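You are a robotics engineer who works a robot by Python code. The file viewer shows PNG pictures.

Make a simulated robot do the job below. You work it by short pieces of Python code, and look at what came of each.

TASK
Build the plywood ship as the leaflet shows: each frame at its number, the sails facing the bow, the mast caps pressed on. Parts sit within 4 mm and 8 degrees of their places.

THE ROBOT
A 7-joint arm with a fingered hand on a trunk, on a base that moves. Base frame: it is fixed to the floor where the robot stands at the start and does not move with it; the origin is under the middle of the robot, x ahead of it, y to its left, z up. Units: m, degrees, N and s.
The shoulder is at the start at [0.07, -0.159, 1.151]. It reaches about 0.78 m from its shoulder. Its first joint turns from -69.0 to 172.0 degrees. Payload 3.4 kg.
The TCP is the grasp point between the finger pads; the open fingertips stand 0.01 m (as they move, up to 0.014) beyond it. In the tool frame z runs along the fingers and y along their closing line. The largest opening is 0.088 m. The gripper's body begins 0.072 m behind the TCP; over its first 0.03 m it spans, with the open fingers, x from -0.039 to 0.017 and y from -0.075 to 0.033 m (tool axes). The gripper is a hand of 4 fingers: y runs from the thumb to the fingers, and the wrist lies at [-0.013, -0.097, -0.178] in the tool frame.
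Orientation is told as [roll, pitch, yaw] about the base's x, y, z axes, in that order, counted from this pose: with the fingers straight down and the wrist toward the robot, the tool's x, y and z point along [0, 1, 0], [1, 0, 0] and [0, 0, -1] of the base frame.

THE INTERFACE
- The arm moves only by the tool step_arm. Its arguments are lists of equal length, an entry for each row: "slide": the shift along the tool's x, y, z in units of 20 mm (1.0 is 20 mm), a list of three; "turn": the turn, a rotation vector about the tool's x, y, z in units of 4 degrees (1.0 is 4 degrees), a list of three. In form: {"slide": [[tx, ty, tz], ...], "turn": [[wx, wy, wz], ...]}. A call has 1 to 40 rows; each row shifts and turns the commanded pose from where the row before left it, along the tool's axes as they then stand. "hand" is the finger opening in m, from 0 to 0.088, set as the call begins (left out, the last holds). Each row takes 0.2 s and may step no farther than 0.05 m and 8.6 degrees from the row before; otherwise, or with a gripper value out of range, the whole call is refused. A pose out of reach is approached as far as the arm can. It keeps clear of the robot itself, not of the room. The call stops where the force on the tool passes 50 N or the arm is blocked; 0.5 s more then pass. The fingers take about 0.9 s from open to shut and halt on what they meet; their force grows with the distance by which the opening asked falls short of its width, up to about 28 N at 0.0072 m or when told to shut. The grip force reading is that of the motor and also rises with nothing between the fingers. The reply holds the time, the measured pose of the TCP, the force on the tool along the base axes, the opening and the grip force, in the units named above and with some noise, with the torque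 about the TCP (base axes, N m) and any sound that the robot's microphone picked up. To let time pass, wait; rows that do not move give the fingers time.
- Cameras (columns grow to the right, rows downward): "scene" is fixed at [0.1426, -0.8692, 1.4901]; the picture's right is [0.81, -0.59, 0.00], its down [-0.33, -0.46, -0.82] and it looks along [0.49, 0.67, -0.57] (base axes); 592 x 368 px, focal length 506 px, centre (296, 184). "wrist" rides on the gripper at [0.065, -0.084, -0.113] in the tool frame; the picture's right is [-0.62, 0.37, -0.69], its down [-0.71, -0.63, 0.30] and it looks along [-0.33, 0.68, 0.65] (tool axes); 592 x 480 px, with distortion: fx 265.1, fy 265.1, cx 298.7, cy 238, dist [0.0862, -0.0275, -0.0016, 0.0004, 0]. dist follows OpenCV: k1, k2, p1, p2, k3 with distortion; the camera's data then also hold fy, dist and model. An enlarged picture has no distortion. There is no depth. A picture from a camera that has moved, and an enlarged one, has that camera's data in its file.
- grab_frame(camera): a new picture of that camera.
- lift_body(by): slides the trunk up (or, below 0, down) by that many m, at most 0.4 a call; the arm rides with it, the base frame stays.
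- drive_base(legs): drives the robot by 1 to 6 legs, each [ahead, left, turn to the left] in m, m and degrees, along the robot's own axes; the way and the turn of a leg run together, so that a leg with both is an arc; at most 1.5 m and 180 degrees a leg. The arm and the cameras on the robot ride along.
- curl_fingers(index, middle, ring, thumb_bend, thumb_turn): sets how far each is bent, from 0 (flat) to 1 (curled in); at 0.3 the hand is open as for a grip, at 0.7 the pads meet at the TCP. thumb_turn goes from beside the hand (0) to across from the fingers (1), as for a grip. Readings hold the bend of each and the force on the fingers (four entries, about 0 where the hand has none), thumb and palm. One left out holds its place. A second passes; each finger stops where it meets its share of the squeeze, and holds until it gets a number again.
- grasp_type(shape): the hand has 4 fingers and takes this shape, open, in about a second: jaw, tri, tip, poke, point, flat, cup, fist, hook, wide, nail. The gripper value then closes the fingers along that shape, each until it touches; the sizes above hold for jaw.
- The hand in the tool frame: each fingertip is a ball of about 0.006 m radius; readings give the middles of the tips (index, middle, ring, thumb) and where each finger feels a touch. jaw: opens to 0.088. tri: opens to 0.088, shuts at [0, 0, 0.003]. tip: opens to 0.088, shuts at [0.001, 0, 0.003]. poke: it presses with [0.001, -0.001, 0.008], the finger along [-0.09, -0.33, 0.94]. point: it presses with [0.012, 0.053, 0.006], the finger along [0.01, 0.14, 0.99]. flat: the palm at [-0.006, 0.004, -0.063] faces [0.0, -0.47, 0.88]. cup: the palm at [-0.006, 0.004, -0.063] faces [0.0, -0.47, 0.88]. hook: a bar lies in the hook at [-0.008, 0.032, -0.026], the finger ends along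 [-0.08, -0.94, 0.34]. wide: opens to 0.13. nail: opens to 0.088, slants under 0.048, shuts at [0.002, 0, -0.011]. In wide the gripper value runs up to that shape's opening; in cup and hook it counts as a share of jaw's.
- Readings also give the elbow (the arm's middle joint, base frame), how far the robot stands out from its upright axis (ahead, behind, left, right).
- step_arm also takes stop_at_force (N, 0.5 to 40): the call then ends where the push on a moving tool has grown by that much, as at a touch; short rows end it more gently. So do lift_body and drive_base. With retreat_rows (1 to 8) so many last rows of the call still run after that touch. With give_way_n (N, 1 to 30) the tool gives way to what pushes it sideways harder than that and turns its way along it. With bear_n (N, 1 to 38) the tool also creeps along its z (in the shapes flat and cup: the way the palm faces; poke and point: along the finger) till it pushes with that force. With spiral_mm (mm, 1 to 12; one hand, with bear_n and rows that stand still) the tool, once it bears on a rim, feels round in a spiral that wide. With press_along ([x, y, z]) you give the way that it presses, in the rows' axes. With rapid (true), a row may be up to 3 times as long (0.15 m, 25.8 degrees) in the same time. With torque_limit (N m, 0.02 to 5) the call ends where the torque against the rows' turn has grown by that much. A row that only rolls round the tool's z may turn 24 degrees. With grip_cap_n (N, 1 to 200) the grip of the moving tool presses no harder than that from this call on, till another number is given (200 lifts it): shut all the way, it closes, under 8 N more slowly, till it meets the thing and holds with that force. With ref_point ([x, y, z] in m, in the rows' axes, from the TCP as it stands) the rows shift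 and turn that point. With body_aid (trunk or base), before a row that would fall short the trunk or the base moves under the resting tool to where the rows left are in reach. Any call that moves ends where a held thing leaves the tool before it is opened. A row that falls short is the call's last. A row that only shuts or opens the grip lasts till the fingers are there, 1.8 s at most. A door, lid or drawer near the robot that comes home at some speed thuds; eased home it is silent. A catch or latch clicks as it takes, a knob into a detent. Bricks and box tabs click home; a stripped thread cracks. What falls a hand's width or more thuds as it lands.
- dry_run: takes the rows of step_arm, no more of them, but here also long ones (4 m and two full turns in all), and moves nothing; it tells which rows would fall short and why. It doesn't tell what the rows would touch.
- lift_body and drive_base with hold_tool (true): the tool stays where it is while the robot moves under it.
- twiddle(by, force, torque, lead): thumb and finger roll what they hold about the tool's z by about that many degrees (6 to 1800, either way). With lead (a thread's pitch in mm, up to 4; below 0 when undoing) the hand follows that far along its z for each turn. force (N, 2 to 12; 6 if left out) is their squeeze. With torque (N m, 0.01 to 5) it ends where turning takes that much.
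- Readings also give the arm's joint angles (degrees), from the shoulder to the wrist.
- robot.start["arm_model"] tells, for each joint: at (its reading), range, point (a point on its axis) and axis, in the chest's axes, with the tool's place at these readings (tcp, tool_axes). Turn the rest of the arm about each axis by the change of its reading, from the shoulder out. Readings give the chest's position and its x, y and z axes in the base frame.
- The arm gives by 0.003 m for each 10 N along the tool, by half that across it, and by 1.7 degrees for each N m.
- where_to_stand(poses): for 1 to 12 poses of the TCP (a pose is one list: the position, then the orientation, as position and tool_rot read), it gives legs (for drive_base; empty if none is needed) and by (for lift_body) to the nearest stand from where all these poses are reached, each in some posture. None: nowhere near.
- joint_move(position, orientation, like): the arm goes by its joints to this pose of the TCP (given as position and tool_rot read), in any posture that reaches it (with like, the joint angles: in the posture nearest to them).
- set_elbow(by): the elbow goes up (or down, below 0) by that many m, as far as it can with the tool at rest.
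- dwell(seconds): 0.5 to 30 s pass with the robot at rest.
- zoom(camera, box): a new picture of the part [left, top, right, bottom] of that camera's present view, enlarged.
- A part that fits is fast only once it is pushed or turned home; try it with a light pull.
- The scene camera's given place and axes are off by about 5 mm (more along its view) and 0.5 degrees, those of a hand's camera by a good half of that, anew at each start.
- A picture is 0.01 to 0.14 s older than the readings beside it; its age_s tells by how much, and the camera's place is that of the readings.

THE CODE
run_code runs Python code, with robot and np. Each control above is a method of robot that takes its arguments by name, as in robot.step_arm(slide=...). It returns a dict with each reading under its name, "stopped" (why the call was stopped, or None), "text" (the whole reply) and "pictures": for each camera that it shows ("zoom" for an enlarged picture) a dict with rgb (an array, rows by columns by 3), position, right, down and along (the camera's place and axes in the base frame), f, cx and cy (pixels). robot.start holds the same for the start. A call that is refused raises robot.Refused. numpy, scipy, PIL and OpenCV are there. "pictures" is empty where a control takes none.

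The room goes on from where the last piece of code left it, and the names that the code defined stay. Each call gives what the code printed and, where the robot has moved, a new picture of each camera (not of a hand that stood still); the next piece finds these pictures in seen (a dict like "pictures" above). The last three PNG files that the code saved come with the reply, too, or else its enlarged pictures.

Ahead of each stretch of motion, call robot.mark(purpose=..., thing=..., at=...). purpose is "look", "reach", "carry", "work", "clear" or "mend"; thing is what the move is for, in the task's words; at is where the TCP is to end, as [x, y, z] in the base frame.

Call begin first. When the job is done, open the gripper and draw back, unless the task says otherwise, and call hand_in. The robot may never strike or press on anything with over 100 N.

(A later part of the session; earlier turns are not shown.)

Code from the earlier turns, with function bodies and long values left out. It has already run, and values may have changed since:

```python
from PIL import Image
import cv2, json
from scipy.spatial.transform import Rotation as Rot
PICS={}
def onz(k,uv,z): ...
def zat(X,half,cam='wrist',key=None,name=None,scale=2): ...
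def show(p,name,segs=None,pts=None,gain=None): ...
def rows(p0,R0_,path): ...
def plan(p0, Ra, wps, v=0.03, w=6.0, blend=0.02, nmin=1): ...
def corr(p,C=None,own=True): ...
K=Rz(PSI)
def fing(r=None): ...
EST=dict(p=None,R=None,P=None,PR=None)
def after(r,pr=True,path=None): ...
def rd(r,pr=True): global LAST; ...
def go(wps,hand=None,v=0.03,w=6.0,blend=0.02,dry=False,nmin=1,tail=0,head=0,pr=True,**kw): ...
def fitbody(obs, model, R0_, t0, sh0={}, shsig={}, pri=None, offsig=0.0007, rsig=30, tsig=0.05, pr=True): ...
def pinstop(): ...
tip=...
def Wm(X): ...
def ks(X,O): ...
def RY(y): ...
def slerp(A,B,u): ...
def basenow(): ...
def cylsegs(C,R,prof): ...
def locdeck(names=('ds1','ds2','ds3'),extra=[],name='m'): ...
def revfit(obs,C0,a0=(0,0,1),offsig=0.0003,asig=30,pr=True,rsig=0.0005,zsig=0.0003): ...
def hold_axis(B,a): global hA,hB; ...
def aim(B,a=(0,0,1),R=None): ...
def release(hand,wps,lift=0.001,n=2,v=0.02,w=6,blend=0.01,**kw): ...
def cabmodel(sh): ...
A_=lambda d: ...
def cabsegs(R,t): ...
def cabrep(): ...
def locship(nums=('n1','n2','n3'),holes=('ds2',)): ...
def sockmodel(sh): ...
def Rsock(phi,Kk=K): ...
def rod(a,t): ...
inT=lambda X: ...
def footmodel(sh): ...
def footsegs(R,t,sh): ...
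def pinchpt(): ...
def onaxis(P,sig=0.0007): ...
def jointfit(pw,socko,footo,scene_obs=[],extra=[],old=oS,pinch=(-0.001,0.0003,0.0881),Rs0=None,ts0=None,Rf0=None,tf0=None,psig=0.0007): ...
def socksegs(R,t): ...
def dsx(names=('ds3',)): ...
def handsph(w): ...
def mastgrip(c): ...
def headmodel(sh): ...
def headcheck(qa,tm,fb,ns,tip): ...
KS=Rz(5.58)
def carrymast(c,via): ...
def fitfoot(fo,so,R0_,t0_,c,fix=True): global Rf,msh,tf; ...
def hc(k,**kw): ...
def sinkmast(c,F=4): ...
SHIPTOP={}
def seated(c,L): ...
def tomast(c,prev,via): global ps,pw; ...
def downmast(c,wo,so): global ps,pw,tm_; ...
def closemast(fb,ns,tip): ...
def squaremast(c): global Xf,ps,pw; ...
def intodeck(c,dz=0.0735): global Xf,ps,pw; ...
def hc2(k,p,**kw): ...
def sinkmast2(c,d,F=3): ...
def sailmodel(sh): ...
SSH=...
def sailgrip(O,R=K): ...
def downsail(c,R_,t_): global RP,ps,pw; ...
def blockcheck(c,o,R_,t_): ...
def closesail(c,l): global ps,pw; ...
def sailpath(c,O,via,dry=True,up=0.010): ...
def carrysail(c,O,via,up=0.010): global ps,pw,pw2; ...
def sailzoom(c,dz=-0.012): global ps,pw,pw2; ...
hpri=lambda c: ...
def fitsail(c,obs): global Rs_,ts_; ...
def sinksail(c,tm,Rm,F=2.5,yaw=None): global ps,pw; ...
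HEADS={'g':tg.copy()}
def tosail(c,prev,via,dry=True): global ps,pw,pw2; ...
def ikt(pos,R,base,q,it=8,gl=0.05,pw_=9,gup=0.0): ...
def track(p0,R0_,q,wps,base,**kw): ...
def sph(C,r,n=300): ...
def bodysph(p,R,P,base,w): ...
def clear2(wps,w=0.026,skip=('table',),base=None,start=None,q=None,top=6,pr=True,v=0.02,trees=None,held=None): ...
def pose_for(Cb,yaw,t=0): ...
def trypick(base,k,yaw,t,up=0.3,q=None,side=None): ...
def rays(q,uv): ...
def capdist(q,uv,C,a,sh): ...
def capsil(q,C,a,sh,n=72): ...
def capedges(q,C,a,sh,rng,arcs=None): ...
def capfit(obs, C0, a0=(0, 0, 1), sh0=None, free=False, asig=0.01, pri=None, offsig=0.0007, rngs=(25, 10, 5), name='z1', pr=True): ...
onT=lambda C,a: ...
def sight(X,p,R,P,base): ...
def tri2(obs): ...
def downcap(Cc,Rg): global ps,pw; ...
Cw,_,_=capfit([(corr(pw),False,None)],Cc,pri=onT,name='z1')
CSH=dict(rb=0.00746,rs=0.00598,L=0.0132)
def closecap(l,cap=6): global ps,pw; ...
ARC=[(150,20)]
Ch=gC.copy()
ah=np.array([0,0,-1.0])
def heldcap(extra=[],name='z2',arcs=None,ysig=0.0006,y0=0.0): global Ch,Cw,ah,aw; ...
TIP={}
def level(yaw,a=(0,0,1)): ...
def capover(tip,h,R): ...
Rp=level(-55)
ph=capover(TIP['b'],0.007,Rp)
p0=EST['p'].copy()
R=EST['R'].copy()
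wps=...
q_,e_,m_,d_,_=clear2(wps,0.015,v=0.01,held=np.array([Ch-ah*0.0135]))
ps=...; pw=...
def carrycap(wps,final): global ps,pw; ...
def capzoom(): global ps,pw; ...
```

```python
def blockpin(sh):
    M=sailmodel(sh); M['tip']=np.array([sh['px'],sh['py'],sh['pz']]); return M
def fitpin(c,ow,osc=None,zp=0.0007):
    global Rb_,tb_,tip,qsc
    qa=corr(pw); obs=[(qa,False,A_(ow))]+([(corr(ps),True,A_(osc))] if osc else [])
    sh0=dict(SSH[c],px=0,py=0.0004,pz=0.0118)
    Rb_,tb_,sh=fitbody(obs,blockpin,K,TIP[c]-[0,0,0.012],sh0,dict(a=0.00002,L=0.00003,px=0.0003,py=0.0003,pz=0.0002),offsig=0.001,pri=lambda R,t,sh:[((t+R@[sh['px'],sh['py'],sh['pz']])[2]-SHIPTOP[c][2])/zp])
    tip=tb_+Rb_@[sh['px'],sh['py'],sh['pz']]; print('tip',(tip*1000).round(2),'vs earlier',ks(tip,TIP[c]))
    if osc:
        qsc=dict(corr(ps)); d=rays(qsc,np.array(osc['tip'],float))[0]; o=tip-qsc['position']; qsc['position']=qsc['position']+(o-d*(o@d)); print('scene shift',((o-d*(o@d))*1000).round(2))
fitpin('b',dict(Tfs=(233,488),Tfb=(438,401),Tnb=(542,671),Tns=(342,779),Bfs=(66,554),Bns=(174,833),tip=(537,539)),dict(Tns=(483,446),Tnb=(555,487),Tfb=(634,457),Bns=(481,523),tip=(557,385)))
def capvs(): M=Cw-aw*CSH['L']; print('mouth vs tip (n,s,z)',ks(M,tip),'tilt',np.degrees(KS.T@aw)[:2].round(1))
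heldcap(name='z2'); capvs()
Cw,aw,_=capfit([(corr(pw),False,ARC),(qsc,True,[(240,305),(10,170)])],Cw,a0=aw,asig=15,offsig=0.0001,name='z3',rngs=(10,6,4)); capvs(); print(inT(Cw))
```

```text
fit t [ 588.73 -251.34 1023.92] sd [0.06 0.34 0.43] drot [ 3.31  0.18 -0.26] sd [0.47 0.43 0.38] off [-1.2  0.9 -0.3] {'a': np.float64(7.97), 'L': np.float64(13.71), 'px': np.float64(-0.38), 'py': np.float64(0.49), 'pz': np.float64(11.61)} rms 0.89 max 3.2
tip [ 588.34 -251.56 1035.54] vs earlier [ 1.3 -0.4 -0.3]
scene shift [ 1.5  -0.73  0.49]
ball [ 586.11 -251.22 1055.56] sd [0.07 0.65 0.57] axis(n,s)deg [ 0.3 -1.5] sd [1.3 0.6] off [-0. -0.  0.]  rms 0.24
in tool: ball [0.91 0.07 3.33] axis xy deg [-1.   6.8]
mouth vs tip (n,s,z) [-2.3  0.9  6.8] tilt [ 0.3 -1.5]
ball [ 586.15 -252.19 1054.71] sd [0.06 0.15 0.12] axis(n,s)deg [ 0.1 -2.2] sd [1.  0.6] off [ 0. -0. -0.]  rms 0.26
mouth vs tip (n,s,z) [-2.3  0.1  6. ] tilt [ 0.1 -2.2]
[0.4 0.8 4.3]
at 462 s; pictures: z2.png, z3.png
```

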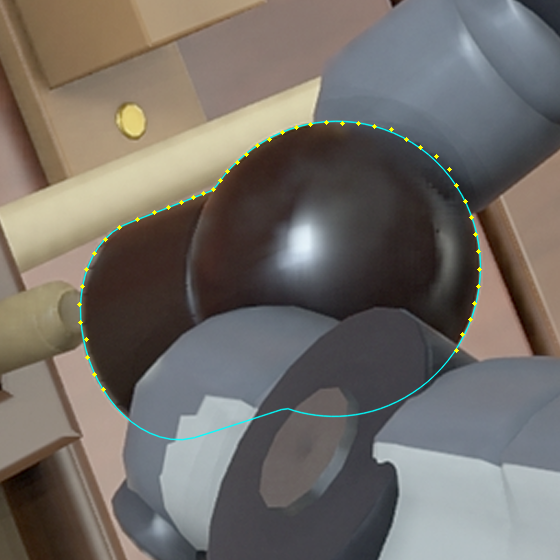

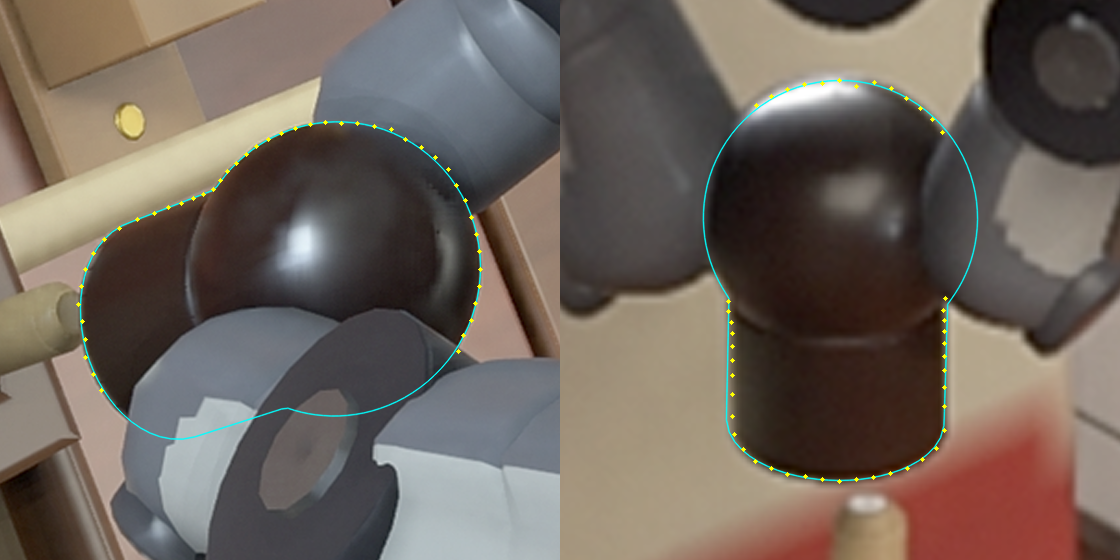

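```python
Ch=EST['R'].T@(Cw-EST['p']); ah=EST['R'].T@aw
d=tip+[0,0,0.0018]-(Cw-aw*CSH['L']); go([(EST['p']+d,None)],v=0.0016); fing(); pinstop(); capzoom()
```

```text
t 463.4 stop:  | F [-0.1, -0.1, -0.8] M [-0.01, 0.0, 0.02] w 0.0087 gf 6.1 ff [5.4, 0.0, 0.0, 0.0, 5.3, 0.1] q [149, 32, 59, 124, -79, -98, 128]
   extra {'touch': [[-0.0003, 0.0075, 0.0041], None, None, [-0.0005, -0.0069, 0.0024]]}
    w171 est [ 0.5873 -0.251   1.0552] [ -0.54  -5.25 -54.57] inn [-0.5  0.7  1.2]
   tips [[-0.0002, 0.0108, 0.0032], [-0.0079, -0.0024, -0.0484], [-0.0209, -0.0034, -0.0551], [0.0005, -0.0107, 0.002]] ff [5.4, 0.0, 0.0, 0.0, 5.3, 0.1] {'touch': [[-0.0003, 0.0075, 0.0041], None, None, [-0.0005, -0.0069, 0.0024]]}
at 463 s; pictures: scene, wrist, z1.png, z2.png
```

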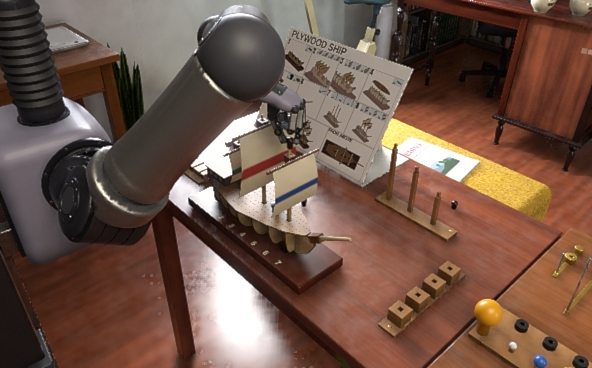

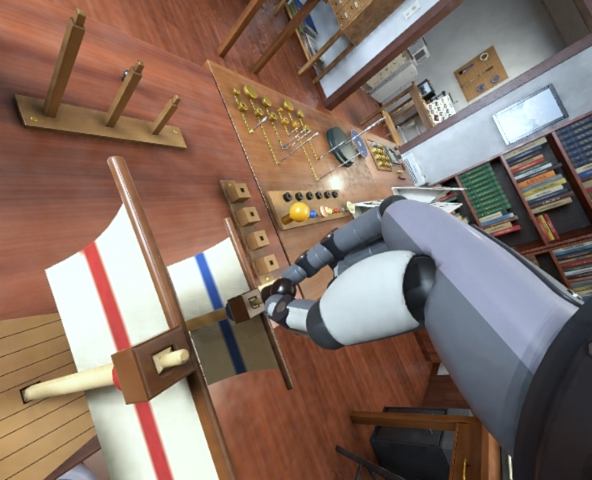

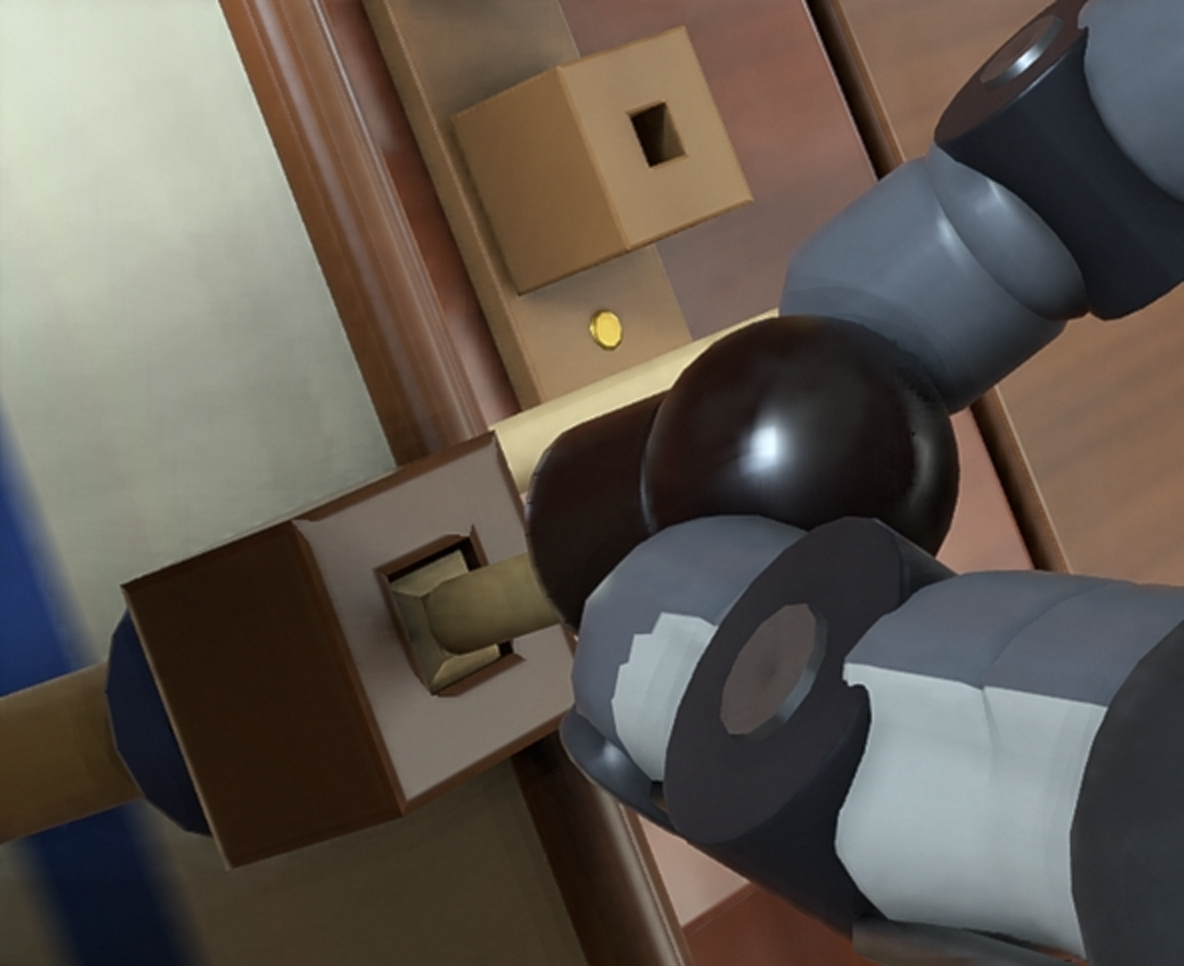

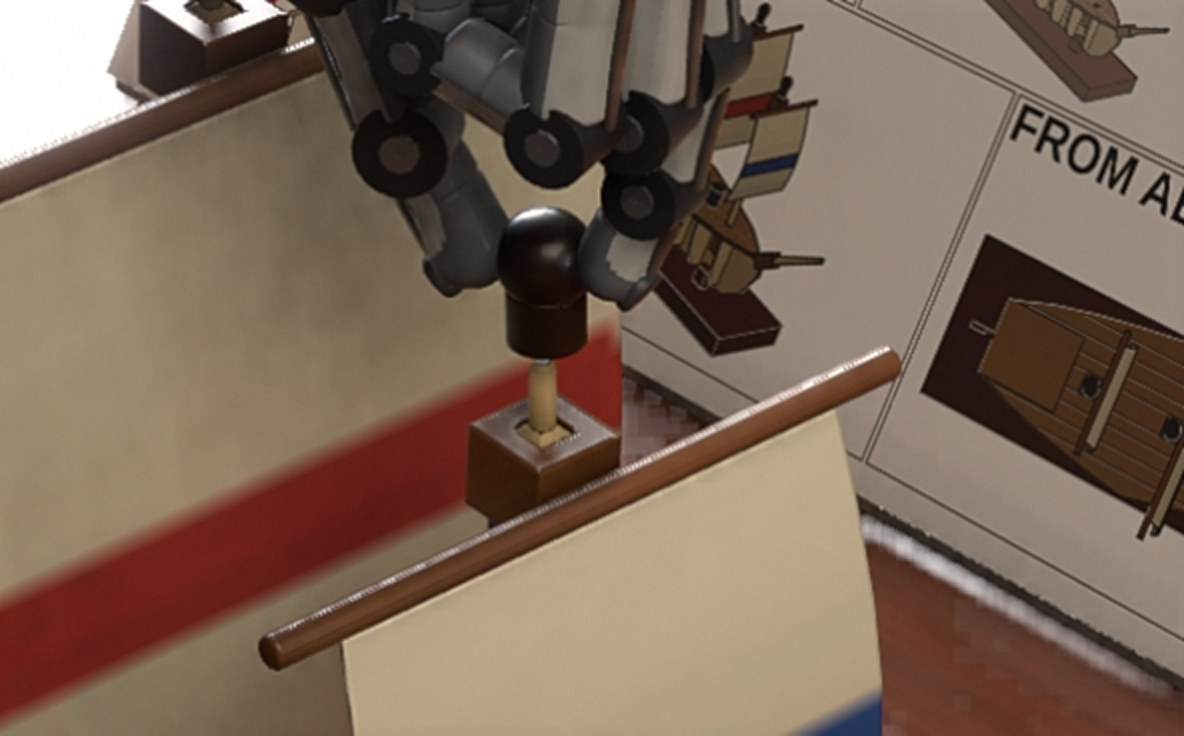

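```python
PINO={'b':dict(px=-0.00038,py=0.00049,pz=0.01161)}
def fitpin(c,ow,osc=None,zp=0.0007):
    global Rb_,tb_,tip,qsc
    qa=corr(pw); obs=[(qa,False,A_(ow))]+([(corr(ps),True,A_(osc))] if osc else [])
    known=c in PINO and 'tip' not in ow; sh0=dict(SSH[c],**PINO.get(c,dict(px=0,py=0.0005,pz=0.0116))); k=0.1 if known else 1
    Rb_,tb_,sh=fitbody(obs,blockpin,K@Rot.from_rotvec([0.058,0,0]).as_matrix(),TIP[c]-[0,0,0.012],sh0,dict(a=0.00002,L=0.00003,px=0.0003*k,py=0.0003*k,pz=0.00015*k),offsig=0.001,rsig=2,pri=lambda R,t,sh:[((t+R@[sh['px'],sh['py'],sh['pz']])[2]-SHIPTOP[c][2])/zp])
    PINO[c]={k:sh[k] for k in('px','py','pz')}
    tip=tb_+Rb_@[sh['px'],sh['py'],sh['pz']]; print('tip',(tip*1000).round(2),'vs earlier',ks(tip,TIP[c]))
    if osc:
        qsc=dict(corr(ps)); d=rays(qsc,np.array(osc['tip'],float))[0]; o=tip-qsc['position']; qsc['position']=qsc['position']+(o-d*(o@d)); print('scene shift',((o-d*(o@d))*1000).round(2))
fitpin('b',dict(Tfs=(291,520),Tfb=(494,430),Tns=(402,815),Bfs=(120,587),Bns=(230,869)),dict(Tns=(469,423),Tnb=(540,464),Tfb=(620,434),Bns=(467,500),tip=(542,362)))
heldcap(name=None); capvs()
Cw,aw,_=capfit([(corr(pw),False,ARC),(qsc,True,[(240,305),(10,75),(105,170)])],Cw,a0=aw,asig=15,offsig=0.0001,name='z3',rngs=(10,6,4)); capvs(); print(inT(Cw))
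```

```text
fit t [ 587.23 -251.57 1024.04] sd [0.07 0.35 0.44] drot [-0.25  0.31 -0.44] sd [0.49 0.43 0.42] off [-0.2  0.5  0. ] {'a': np.float64(7.97), 'L': np.float64(13.71), 'px': np.float64(-0.38), 'py': np.float64(0.49), 'pz': np.float64(11.61)} rms 0.97 max 3.1
tip [ 586.93 -251.74 1035.66] vs earlier [-0.1 -0.4 -0.1]
scene shift [ 0.61 -0.33  0.15]
ball [ 588.21 -250.93 1051.78] sd [0.07 0.67 0.58] axis(n,s)deg [ 0.3 -0.6] sd [1.4 0.6] off [-0.  0.  0.]  rms 0.3
in tool: ball [0.86 0.15 3.39] axis xy deg [-0.6  5.9]
mouth vs tip (n,s,z) [1.3 0.8 2.9] tilt [ 0.3 -0.6]
ball [ 588.22 -250.89 1051.8 ] sd [0.06 0.15 0.12] axis(n,s)deg [0.2 0.1] sd [0.9 0.6] off [ 0. -0.  0.]  rms 0.24
mouth vs tip (n,s,z) [1.3 0.7 2.9] tilt [0.2 0.1]
[0.9 0.1 3.4]
at 463 s; pictures: z3.png
```

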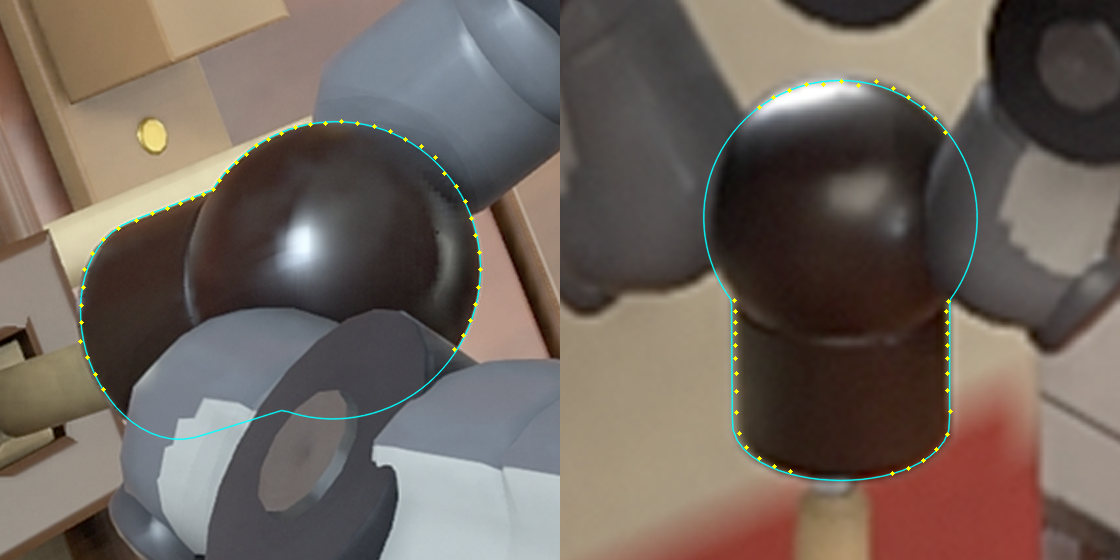

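```python
Ch=EST['R'].T@(Cw-EST['p']); ah=EST['R'].T@aw
d=tip+[0,0,0.0009]-(Cw-aw*CSH['L']); d[:2]*=0.9; go([(EST['p']+d,None)],v=0.0012,tail=1); fing(); pinstop(); capzoom()
```

```text
t 464.4 stop:  | F [0.3, 0.0, 0.0] M [-0.01, 0.0, -0.05] w 0.0087 gf 5.7 ff [5.3, 0.0, 0.0, 0.0, 5.3, 0.1] q [149, 32, 58, 125, -79, -98, 128]
   extra {'touch': [[-0.0005, 0.0071, 0.0034], None, None, [0.0006, -0.0069, 0.0021]]}
    w172 est [ 0.5861 -0.2518  1.0531] [ -0.54  -5.24 -54.54] inn [-0.3 -0.2 -0.1]
   tips [[-0.0002, 0.0108, 0.0032], [-0.0079, -0.0024, -0.0484], [-0.0209, -0.0034, -0.0551], [0.0005, -0.0107, 0.002]] ff [5.3, 0.0, 0.0, 0.0, 5.3, 0.1] {'touch': [[-0.0005, 0.0071, 0.0034], None, None, [0.0006, -0.0069, 0.0021]]}
at 464 s; pictures: scene, wrist, z1.png, z2.png
```

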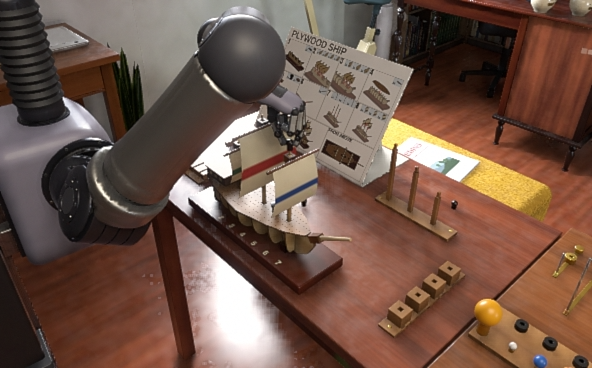

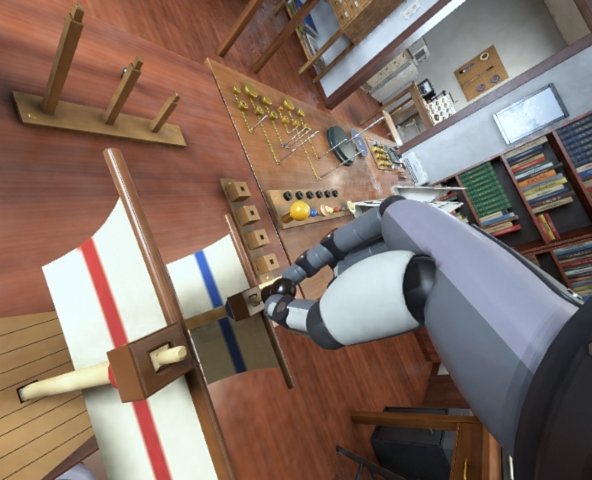

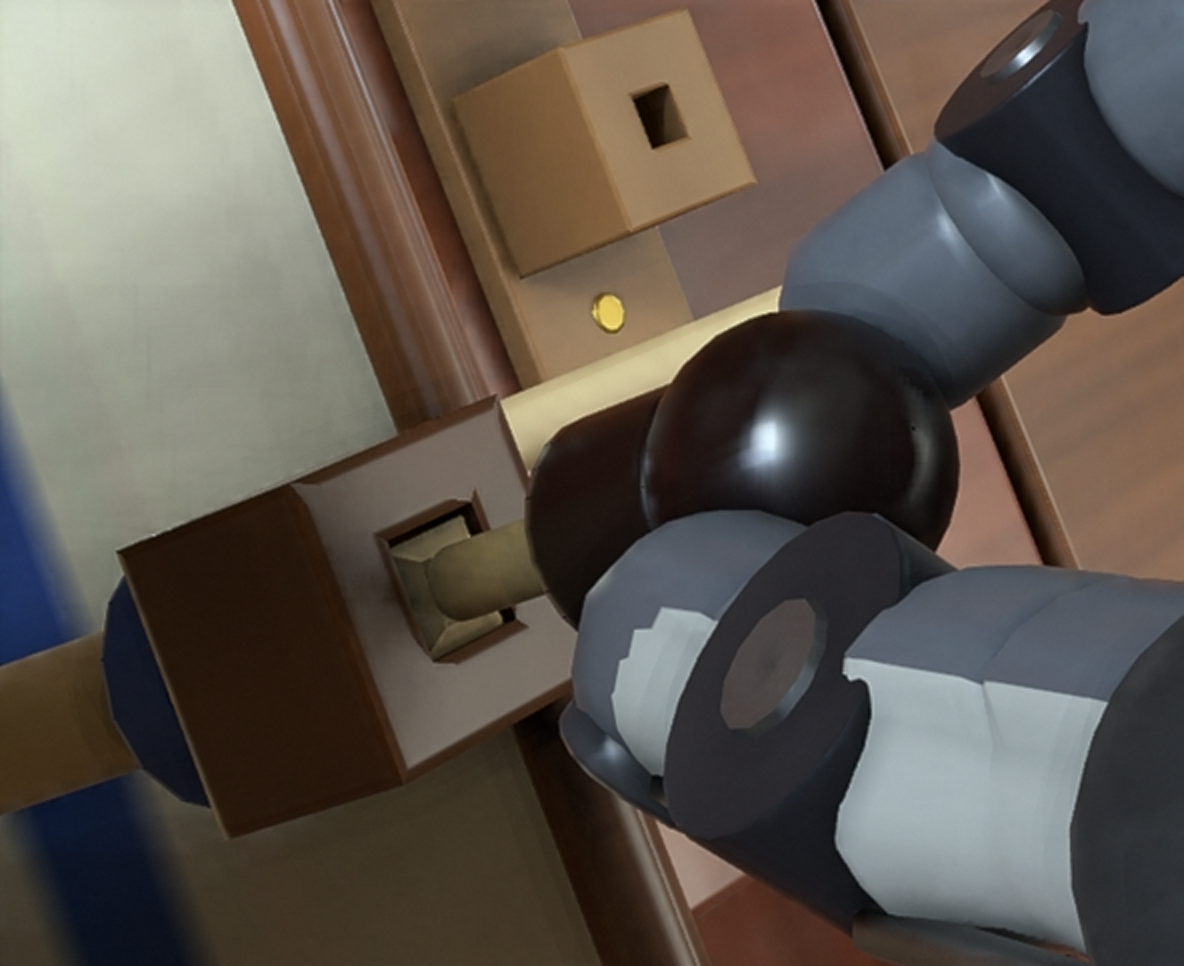

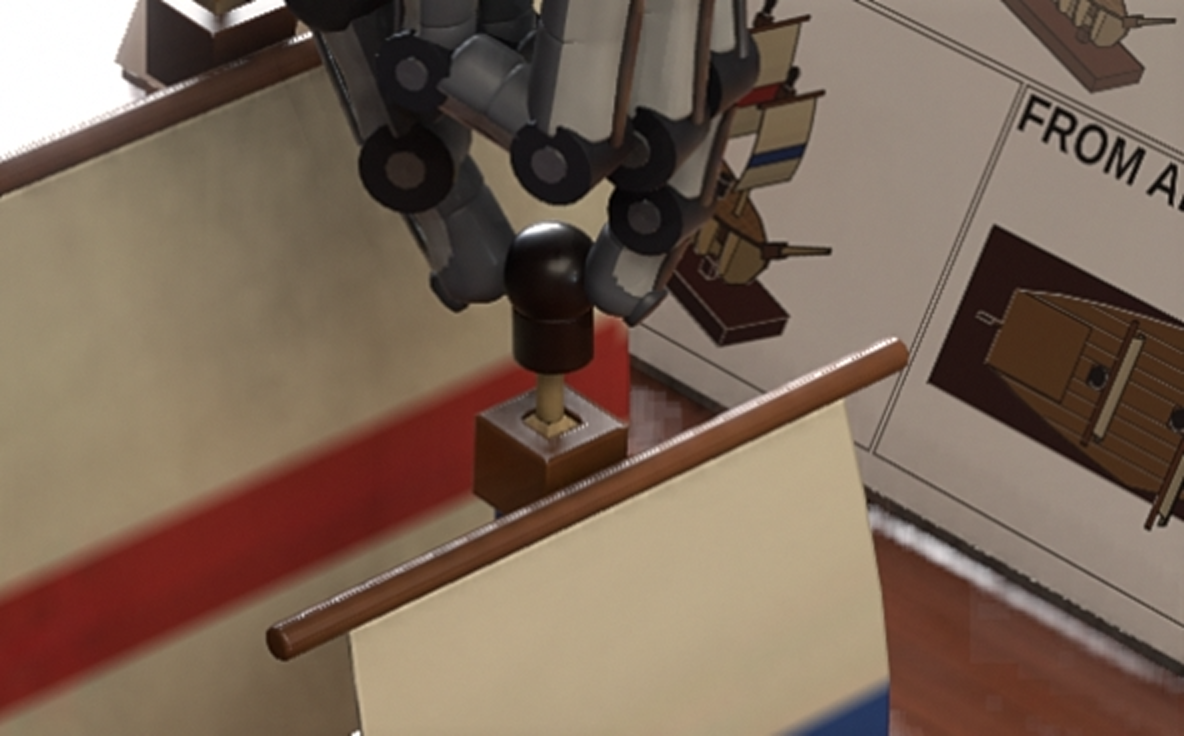

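```python
fitpin('b',dict(Tfs=(291,484),Tfb=(497,394),Tns=(403,782),Bfs=(117,552),Bns=(228,838)),dict(Tns=(476,413),Tnb=(547,454),Tfb=(627,424),Bns=(474,490),tip=(549,352)))
heldcap(name=None); capvs()
Cw,aw,_=capfit([(corr(pw),False,ARC),(qsc,True,[(240,305),(10,170)])],Cw,a0=aw,asig=15,offsig=0.0001,name=None,rngs=(10,6,4)); capvs(); print(inT(Cw))
```

```text
fit t [ 587.41 -251.17 1024.14] sd [0.07 0.35 0.44] drot [-0.16  0.16 -0.4 ] sd [0.49 0.43 0.42] off [-0.2  0.4 -0.2] {'a': np.float64(7.97), 'L': np.float64(13.71), 'px': np.float64(-0.39), 'py': np.float64(0.49), 'pz': np.float64(11.61)} rms 0.99 max 3.1
tip [ 587.07 -251.35 1035.76] vs earlier [ 0.1 -0.  -0. ]
scene shift [ 0.61 -0.19  0.35]
ball [ 586.99 -251.69 1049.72] sd [0.07 0.65 0.57] axis(n,s)deg [ 0.4 -1.2] sd [1.3 0.6] off [-0.  0.  0.]  rms 0.27
in tool: ball [0.88 0.12 3.38] axis xy deg [-0.8  6.4]
mouth vs tip (n,s,z) [-0.2 -0.1  0.8] tilt [ 0.4 -1.2]
ball [ 587.03 -252.38 1049.1 ] sd [0.06 0.14 0.11] axis(n,s)deg [ 0.1 -0.6] sd [1.  0.6] off [ 0. -0.  0.]  rms 0.21
mouth vs tip (n,s,z) [-0.2 -0.9  0.1] tilt [ 0.1 -0.6]
[0.5 0.6 4.1]
at 464 s; pictures: none, as the robot has not moved
```

```python
Ch=np.array([0.0007,0.0003,0.0037]); ah=EST['R'].T@aw
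def capdepth(): M=Wm(Ch)-EST['R']@ah*CSH['L']; print('mouth below tip',round(1000*(tip[2]-M[2]),1))
p0=EST['p'].copy(); d=KS@[0.0001,0.0004,0]
robot.mark(purpose='work',thing='mast cap',at=(p0+d-[0,0,0.010]).round(4).tolist())
r=go([(p0+d-[0,0,0.0005],None),(p0+d-[0,0,0.013],None)],v=0.0012,blend=0.0003,stop_at_force=2.5); print(r['text'][:400]); fing(); pinstop(); capdepth(); capzoom()
```

```text
t 467.4 stop: stopped in row 13: the force on the tool changed by as much as was asked; the commanded po | F [0.0, -0.2, 2.2] M [0.02, 0.02, 0.0] w 0.0086 gf 6.1 ff [5.9, 0.0, 0.1, 0.0, 6.0, 0.0] q [148, 31, 58, 125, -80, -97, 130]
   extra {'touch': [[0.0012, 0.0071, 0.0026], None, None, [0.0005, -0.0071, 0.0027]], 'heard': 'snap'}
    w173 est [ 0.5862 -0.2512  1.0429] [ -0.54  -5.22 -54.53] inn [0.4 0.8 0. ]
t: 467.4
position: [0.5864, -0.2503, 1.0435]
tool_rot: [-0.6, -5.2, -54.5]
contact_force: [0.0, -0.2, 2.2]
moment: [0.02, 0.02, 0.0]
gripper_width: 0.0086
grasp_force: 6.1
shape: tip
bend: [0.65, 1.0, 1.0, 0.66, 1.0]
finger forces: [5.9, 0.0, 0.1, 0.0, 6.0, 0.0]
fingertips: [[-0.0006, 0.0103, 0.0027], [-0.0079, -0.0024, -0.0484], [-0.0217, -0.0028, -0.0561], [0.0015, -0.0116, 0.003]]
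touch: [[0.00
   tips [[-0.0006, 0.0103, 0.0027], [-0.0079, -0.0024, -0.0484], [-0.0217, -0.0028, -0.0561], [0.0015, -0.0116, 0.003]] ff [5.9, 0.0, 0.1, 0.0, 6.0, 0.0] {'touch': [[0.0012, 0.0071, 0.0026], None, None, [0.0005, -0.0071, 0.0027]]}
mouth below tip 9.7
at 467 s; pictures: scene, wrist, z1.png, z2.png
```

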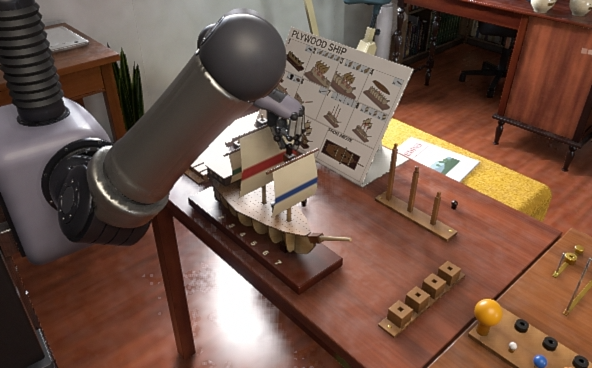

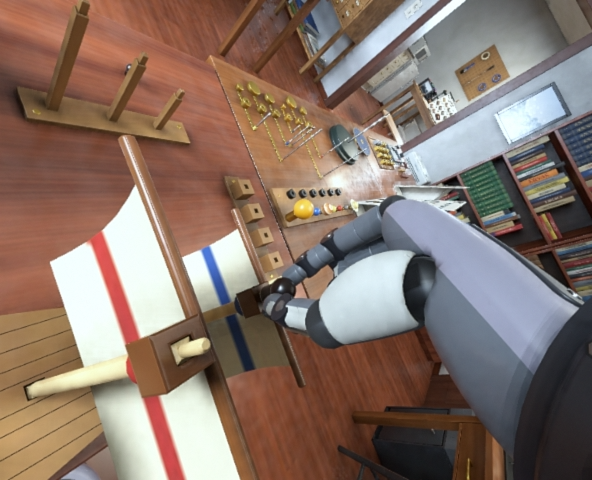

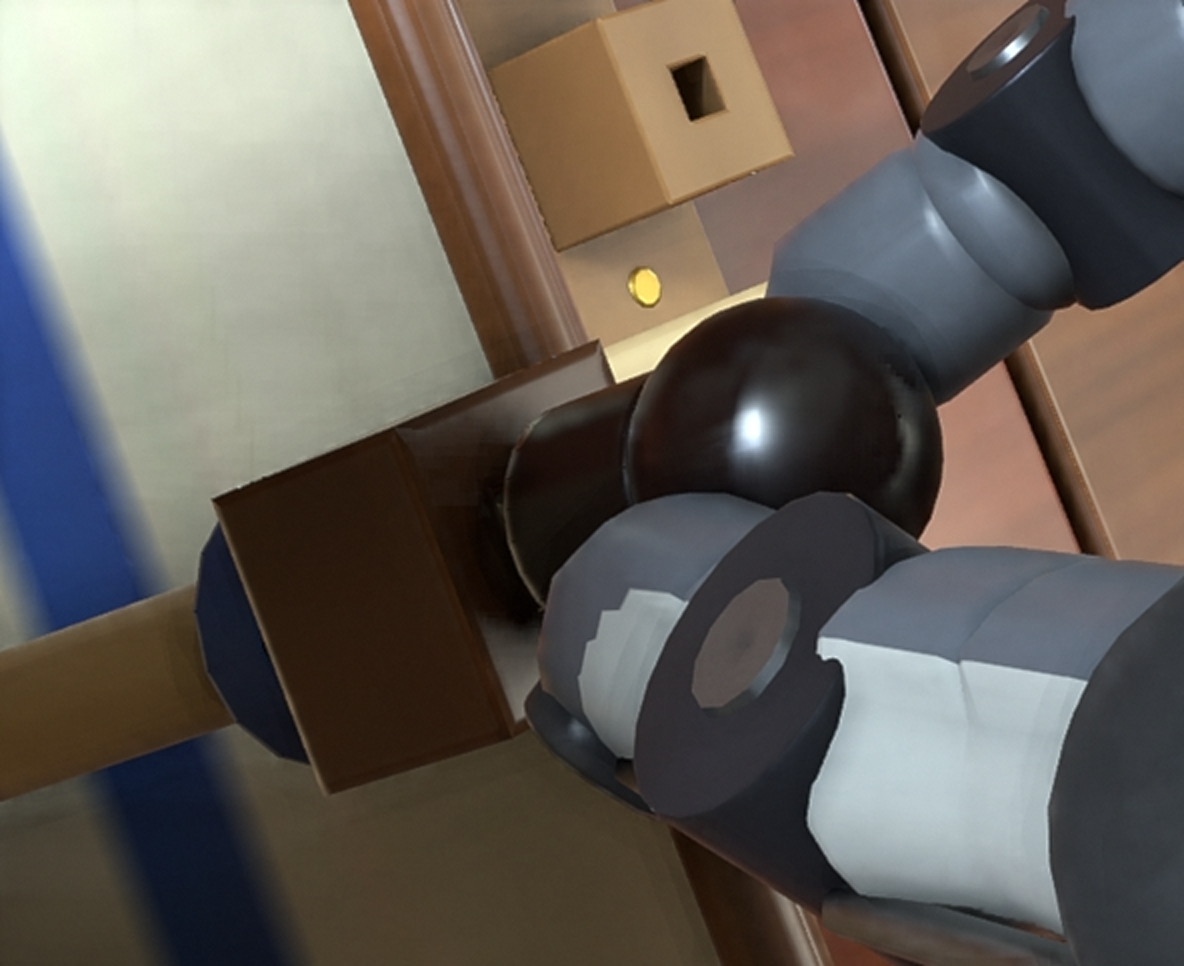

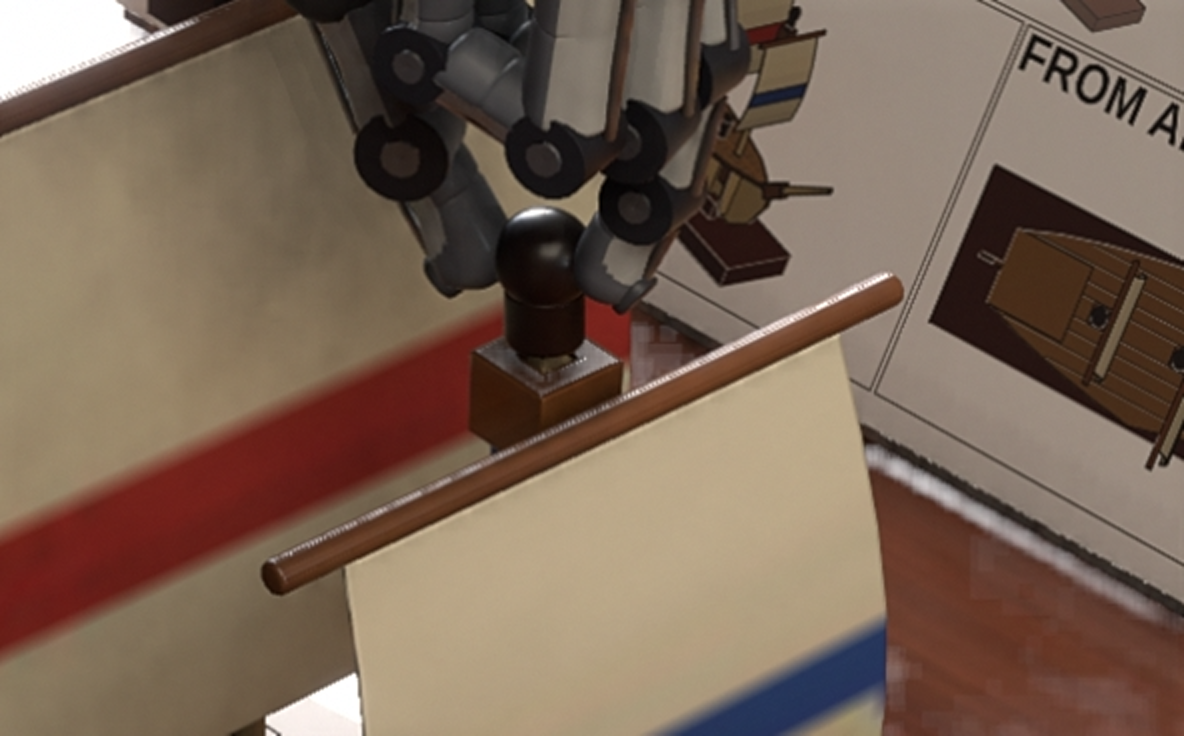

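```python
print(r['text'])
def seatcheck(c,ow,osc,arcs=[(240,305),(10,170)]):
    global Cw,aw
    fitpin(c,ow,osc); heldcap(name=None); capvs()
    if osc: Cw,aw,_=capfit([(corr(pw),False,ARC),(qsc,True,arcs)],Cw,a0=aw,asig=15,offsig=0.0001,name='z3',rngs=(10,6,4)); capvs()
seatcheck('b',dict(Tfs=(394,428),Tfb=(599,339),Tns=(514,737),Bfs=(212,499),Bns=(328,796)),dict(Tns=(471,352),Tnb=(541,393),Tfb=(622,363),Bns=(469,429),tip=(543.5,291)))
```

```text
t: 467.4
position: [0.5864, -0.2503, 1.0435]
tool_rot: [-0.6, -5.2, -54.5]
contact_force: [0.0, -0.2, 2.2]
moment: [0.02, 0.02, 0.0]
gripper_width: 0.0086
grasp_force: 6.1
shape: tip
bend: [0.65, 1.0, 1.0, 0.66, 1.0]
finger forces: [5.9, 0.0, 0.1, 0.0, 6.0, 0.0]
fingertips: [[-0.0006, 0.0103, 0.0027], [-0.0079, -0.0024, -0.0484], [-0.0217, -0.0028, -0.0561], [0.0015, -0.0116, 0.003]]
touch: [[0.0012, 0.0071, 0.0026], -, -, [0.0005, -0.0071, 0.0027]]
joint angles: [148.1, 31.3, 57.7, 125.4, -79.7, -96.7, 129.7]
elbow: [0.3996, -0.424, 1.2938]
joints allow a turn about the tool's z of: [110.0, -280.0]
trunk travel left (down, up): [-0.712, 0.128]
robot x, y, heading: [0.1866, -0.1402, -0.3]
stands out: [0.43, 0.252, 0.262, 0.356]
chest position: [0.1872, -0.139, 1.0892]
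chest axes: [[1.0, -0.006, -0.0001], [0.006, 1.0, 0.0009], [0.0001, -0.0009, 1.0]]
heard: snap
stopped in row 13: the force on the tool changed by as much as was asked; the commanded pose now lies on the row's line, as far along as the tool got
fit t [ 587.7  -250.28 1023.89] sd [0.07 0.36 0.42] drot [-0.44  0.26 -0.39] sd [0.48 0.42 0.41] off [-0.8  0.7 -0.3] {'a': np.float64(7.97), 'L': np.float64(13.71), 'px': np.float64(-0.39), 'py': np.float64(0.49), 'pz': np.float64(11.61)} rms 0.91 max 2.9
tip [ 587.38 -250.41 1035.5 ] vs earlier [ 0.5  0.9 -0.3]
scene shift [ 1.22 -0.5   0.52]
ball [ 587.47 -250.77 1039.73] sd [0.07 0.66 0.57] axis(n,s)deg [-0.1 -4. ] sd [1.7 0.6] off [0. 0. 0.]  rms 0.16
in tool: ball [1.3  0.06 3.21] axis xy deg [-2.6  8.6]
mouth vs tip (n,s,z) [ 0.1  0.6 -8.9] tilt [-0.1 -4. ]
ball [ 587.46 -250.6  1039.89] sd [0.06 0.16 0.13] axis(n,s)deg [-0.5 -3.5] sd [1.  0.6] off [ 0.1 -0.   0. ]  rms 0.34
mouth vs tip (n,s,z) [ 0.2  0.6 -8.8] tilt [-0.5 -3.5]
at 467 s; pictures: z3.png
```

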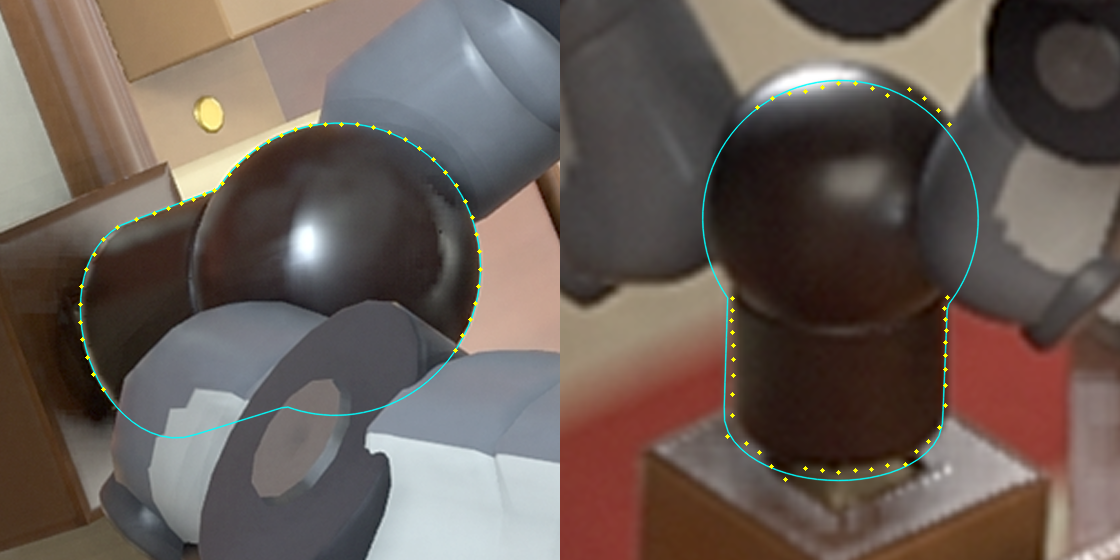

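```python
Ch=np.array([0.0012,0.0002,0.0033]); p0=EST['p'].copy()
r=go([(p0-[0,0,0.005],None)],v=0.0008,stop_at_force=5.5,grip_cap_n=9,hand=0.0); fing(); pinstop(); capdepth(); capzoom()
```

```text
t 469.5 stop: stopped in row 8: the force on the tool changed by as much as was asked; the commanded pos | F [0.2, -0.6, 2.6] M [0.04, 0.0, 0.04] w 0.0117 gf 8.9 ff [8.6, 0.1, 0.0, 0.0, 8.8, 0.1] q [148, 31, 58, 125, -80, -96, 130]
   extra {'touch': [[0.0005, 0.007, 0.0025], None, None, [-0.0003, -0.0063, 0.0034]]}
    w174 est [ 0.5864 -0.2509  1.0433] [ -0.52  -5.22 -54.52] inn [0.9 1.5 0.4]
   tips [[0.0014, 0.0104, 0.003], [-0.0079, -0.0024, -0.0484], [-0.0217, -0.0028, -0.0561], [-0.0002, -0.011, 0.0022]] ff [8.6, 0.1, 0.0, 0.0, 8.8, 0.1] {'touch': [[0.0005, 0.007, 0.0025], None, None, [-0.0003, -0.0063, 0.0034]]}
mouth below tip 8.6
at 470 s; pictures: scene, wrist, z1.png, z2.png
```

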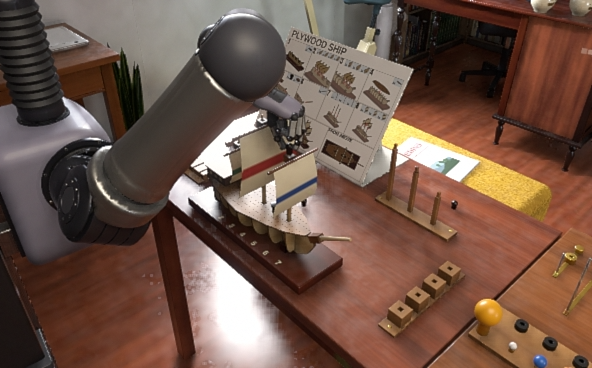

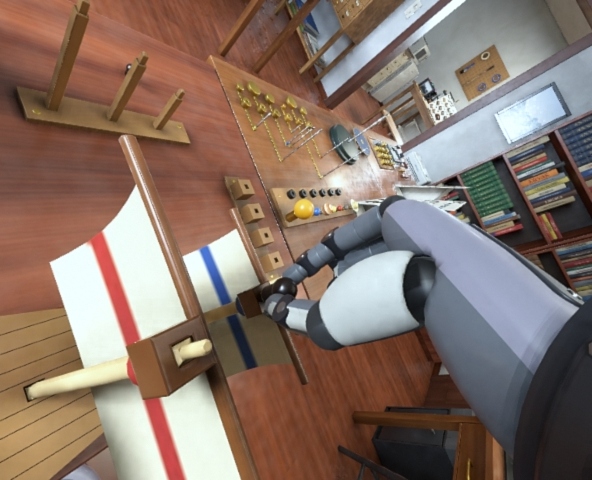

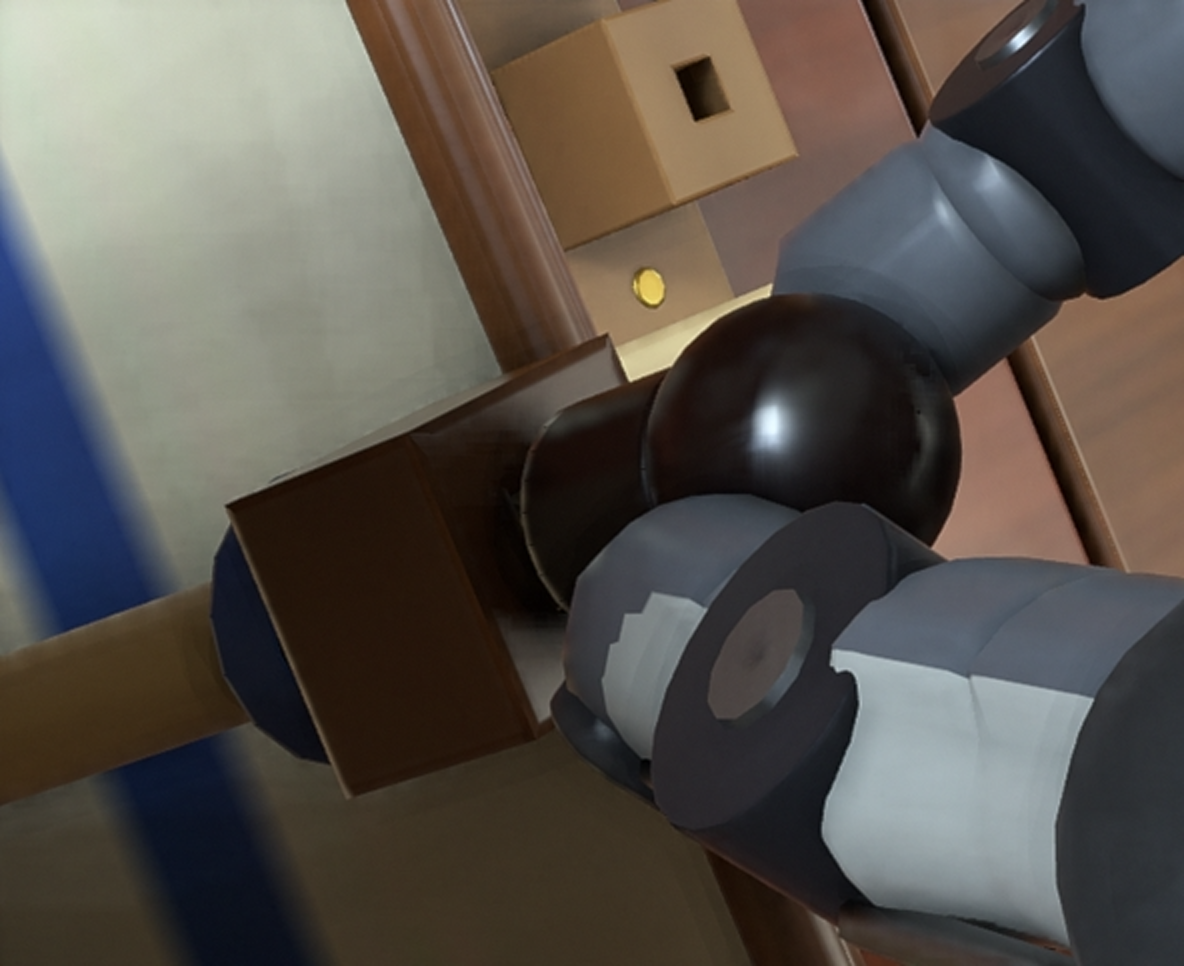

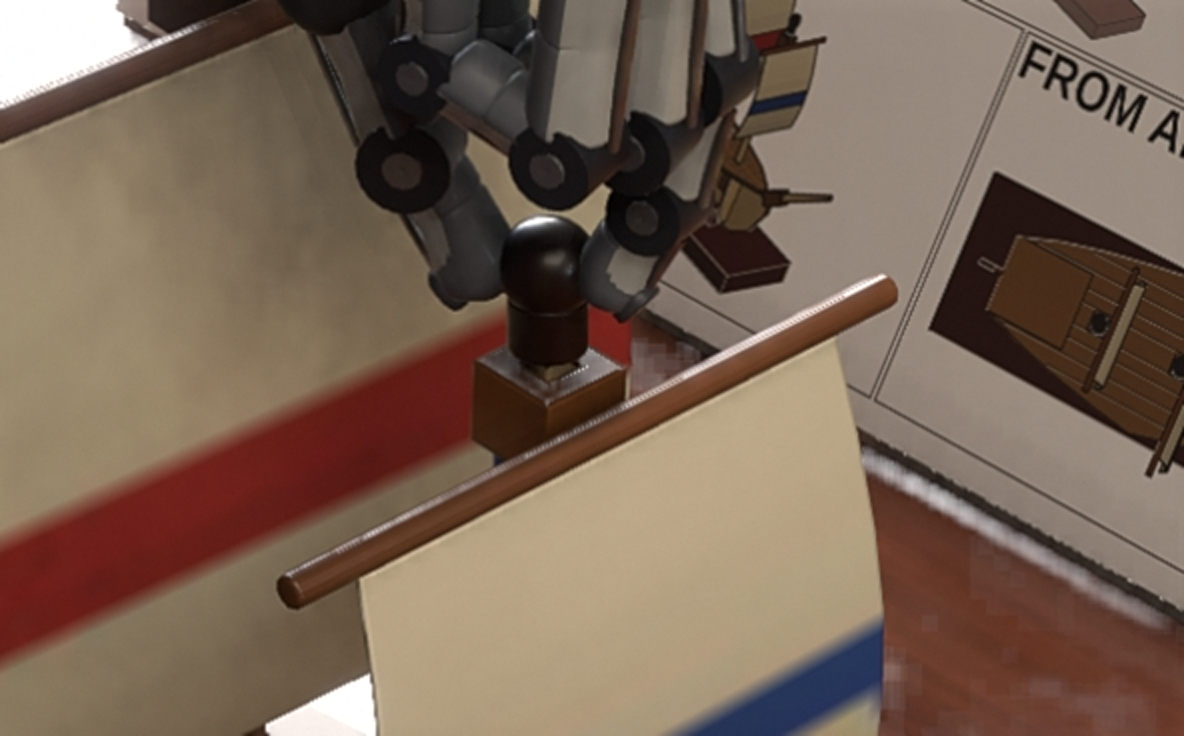

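```python
pbefore=zat(TIP['b']-[0,0,0.008],49,'scene',None,'z1'); p0=EST['p'].copy()
r=go([(p0+[0,0,0.0035],None)],v=0.0012,stop_at_force=2.5); fing(); pinstop()
pafter=zat(TIP['b']-[0,0,0.008],49,'scene',None,'z2')
a=np.hstack([cv2.resize(p['rgb'][70:270,180:380],None,fx=3,fy=3,interpolation=cv2.INTER_CUBIC) for p in(pbefore,pafter)]); Image.fromarray(a).save('z3.png')
```

```text
t 471.1 stop:  | F [0.2, -0.2, -0.4] M [0.0, 0.04, -0.01] w 0.0114 gf 9.1 ff [8.0, 0.0, 0.0, 0.0, 8.3, 0.0] q [149, 31, 57, 125, -80, -97, 130]
   extra {'touch': [[0.0011, 0.0067, 0.0028], None, None, [-0.0003, -0.0071, 0.003]]}
    w175 est [ 0.5865 -0.2507  1.0461] [ -0.5   -5.28 -54.62] inn [ 0.4  0.9 -1.4]
   tips [[0.0014, 0.0104, 0.003], [-0.0079, -0.0024, -0.0484], [-0.0217, -0.0028, -0.0561], [-0.0002, -0.011, 0.0022]] ff [8.0, 0.0, 0.0, 0.0, 8.3, 0.0] {'touch': [[0.0011, 0.0067, 0.0028], None, None, [-0.0003, -0.0071, 0.003]]}
at 471 s; pictures: scene, wrist, z1.png, z2.png, z3.png
```

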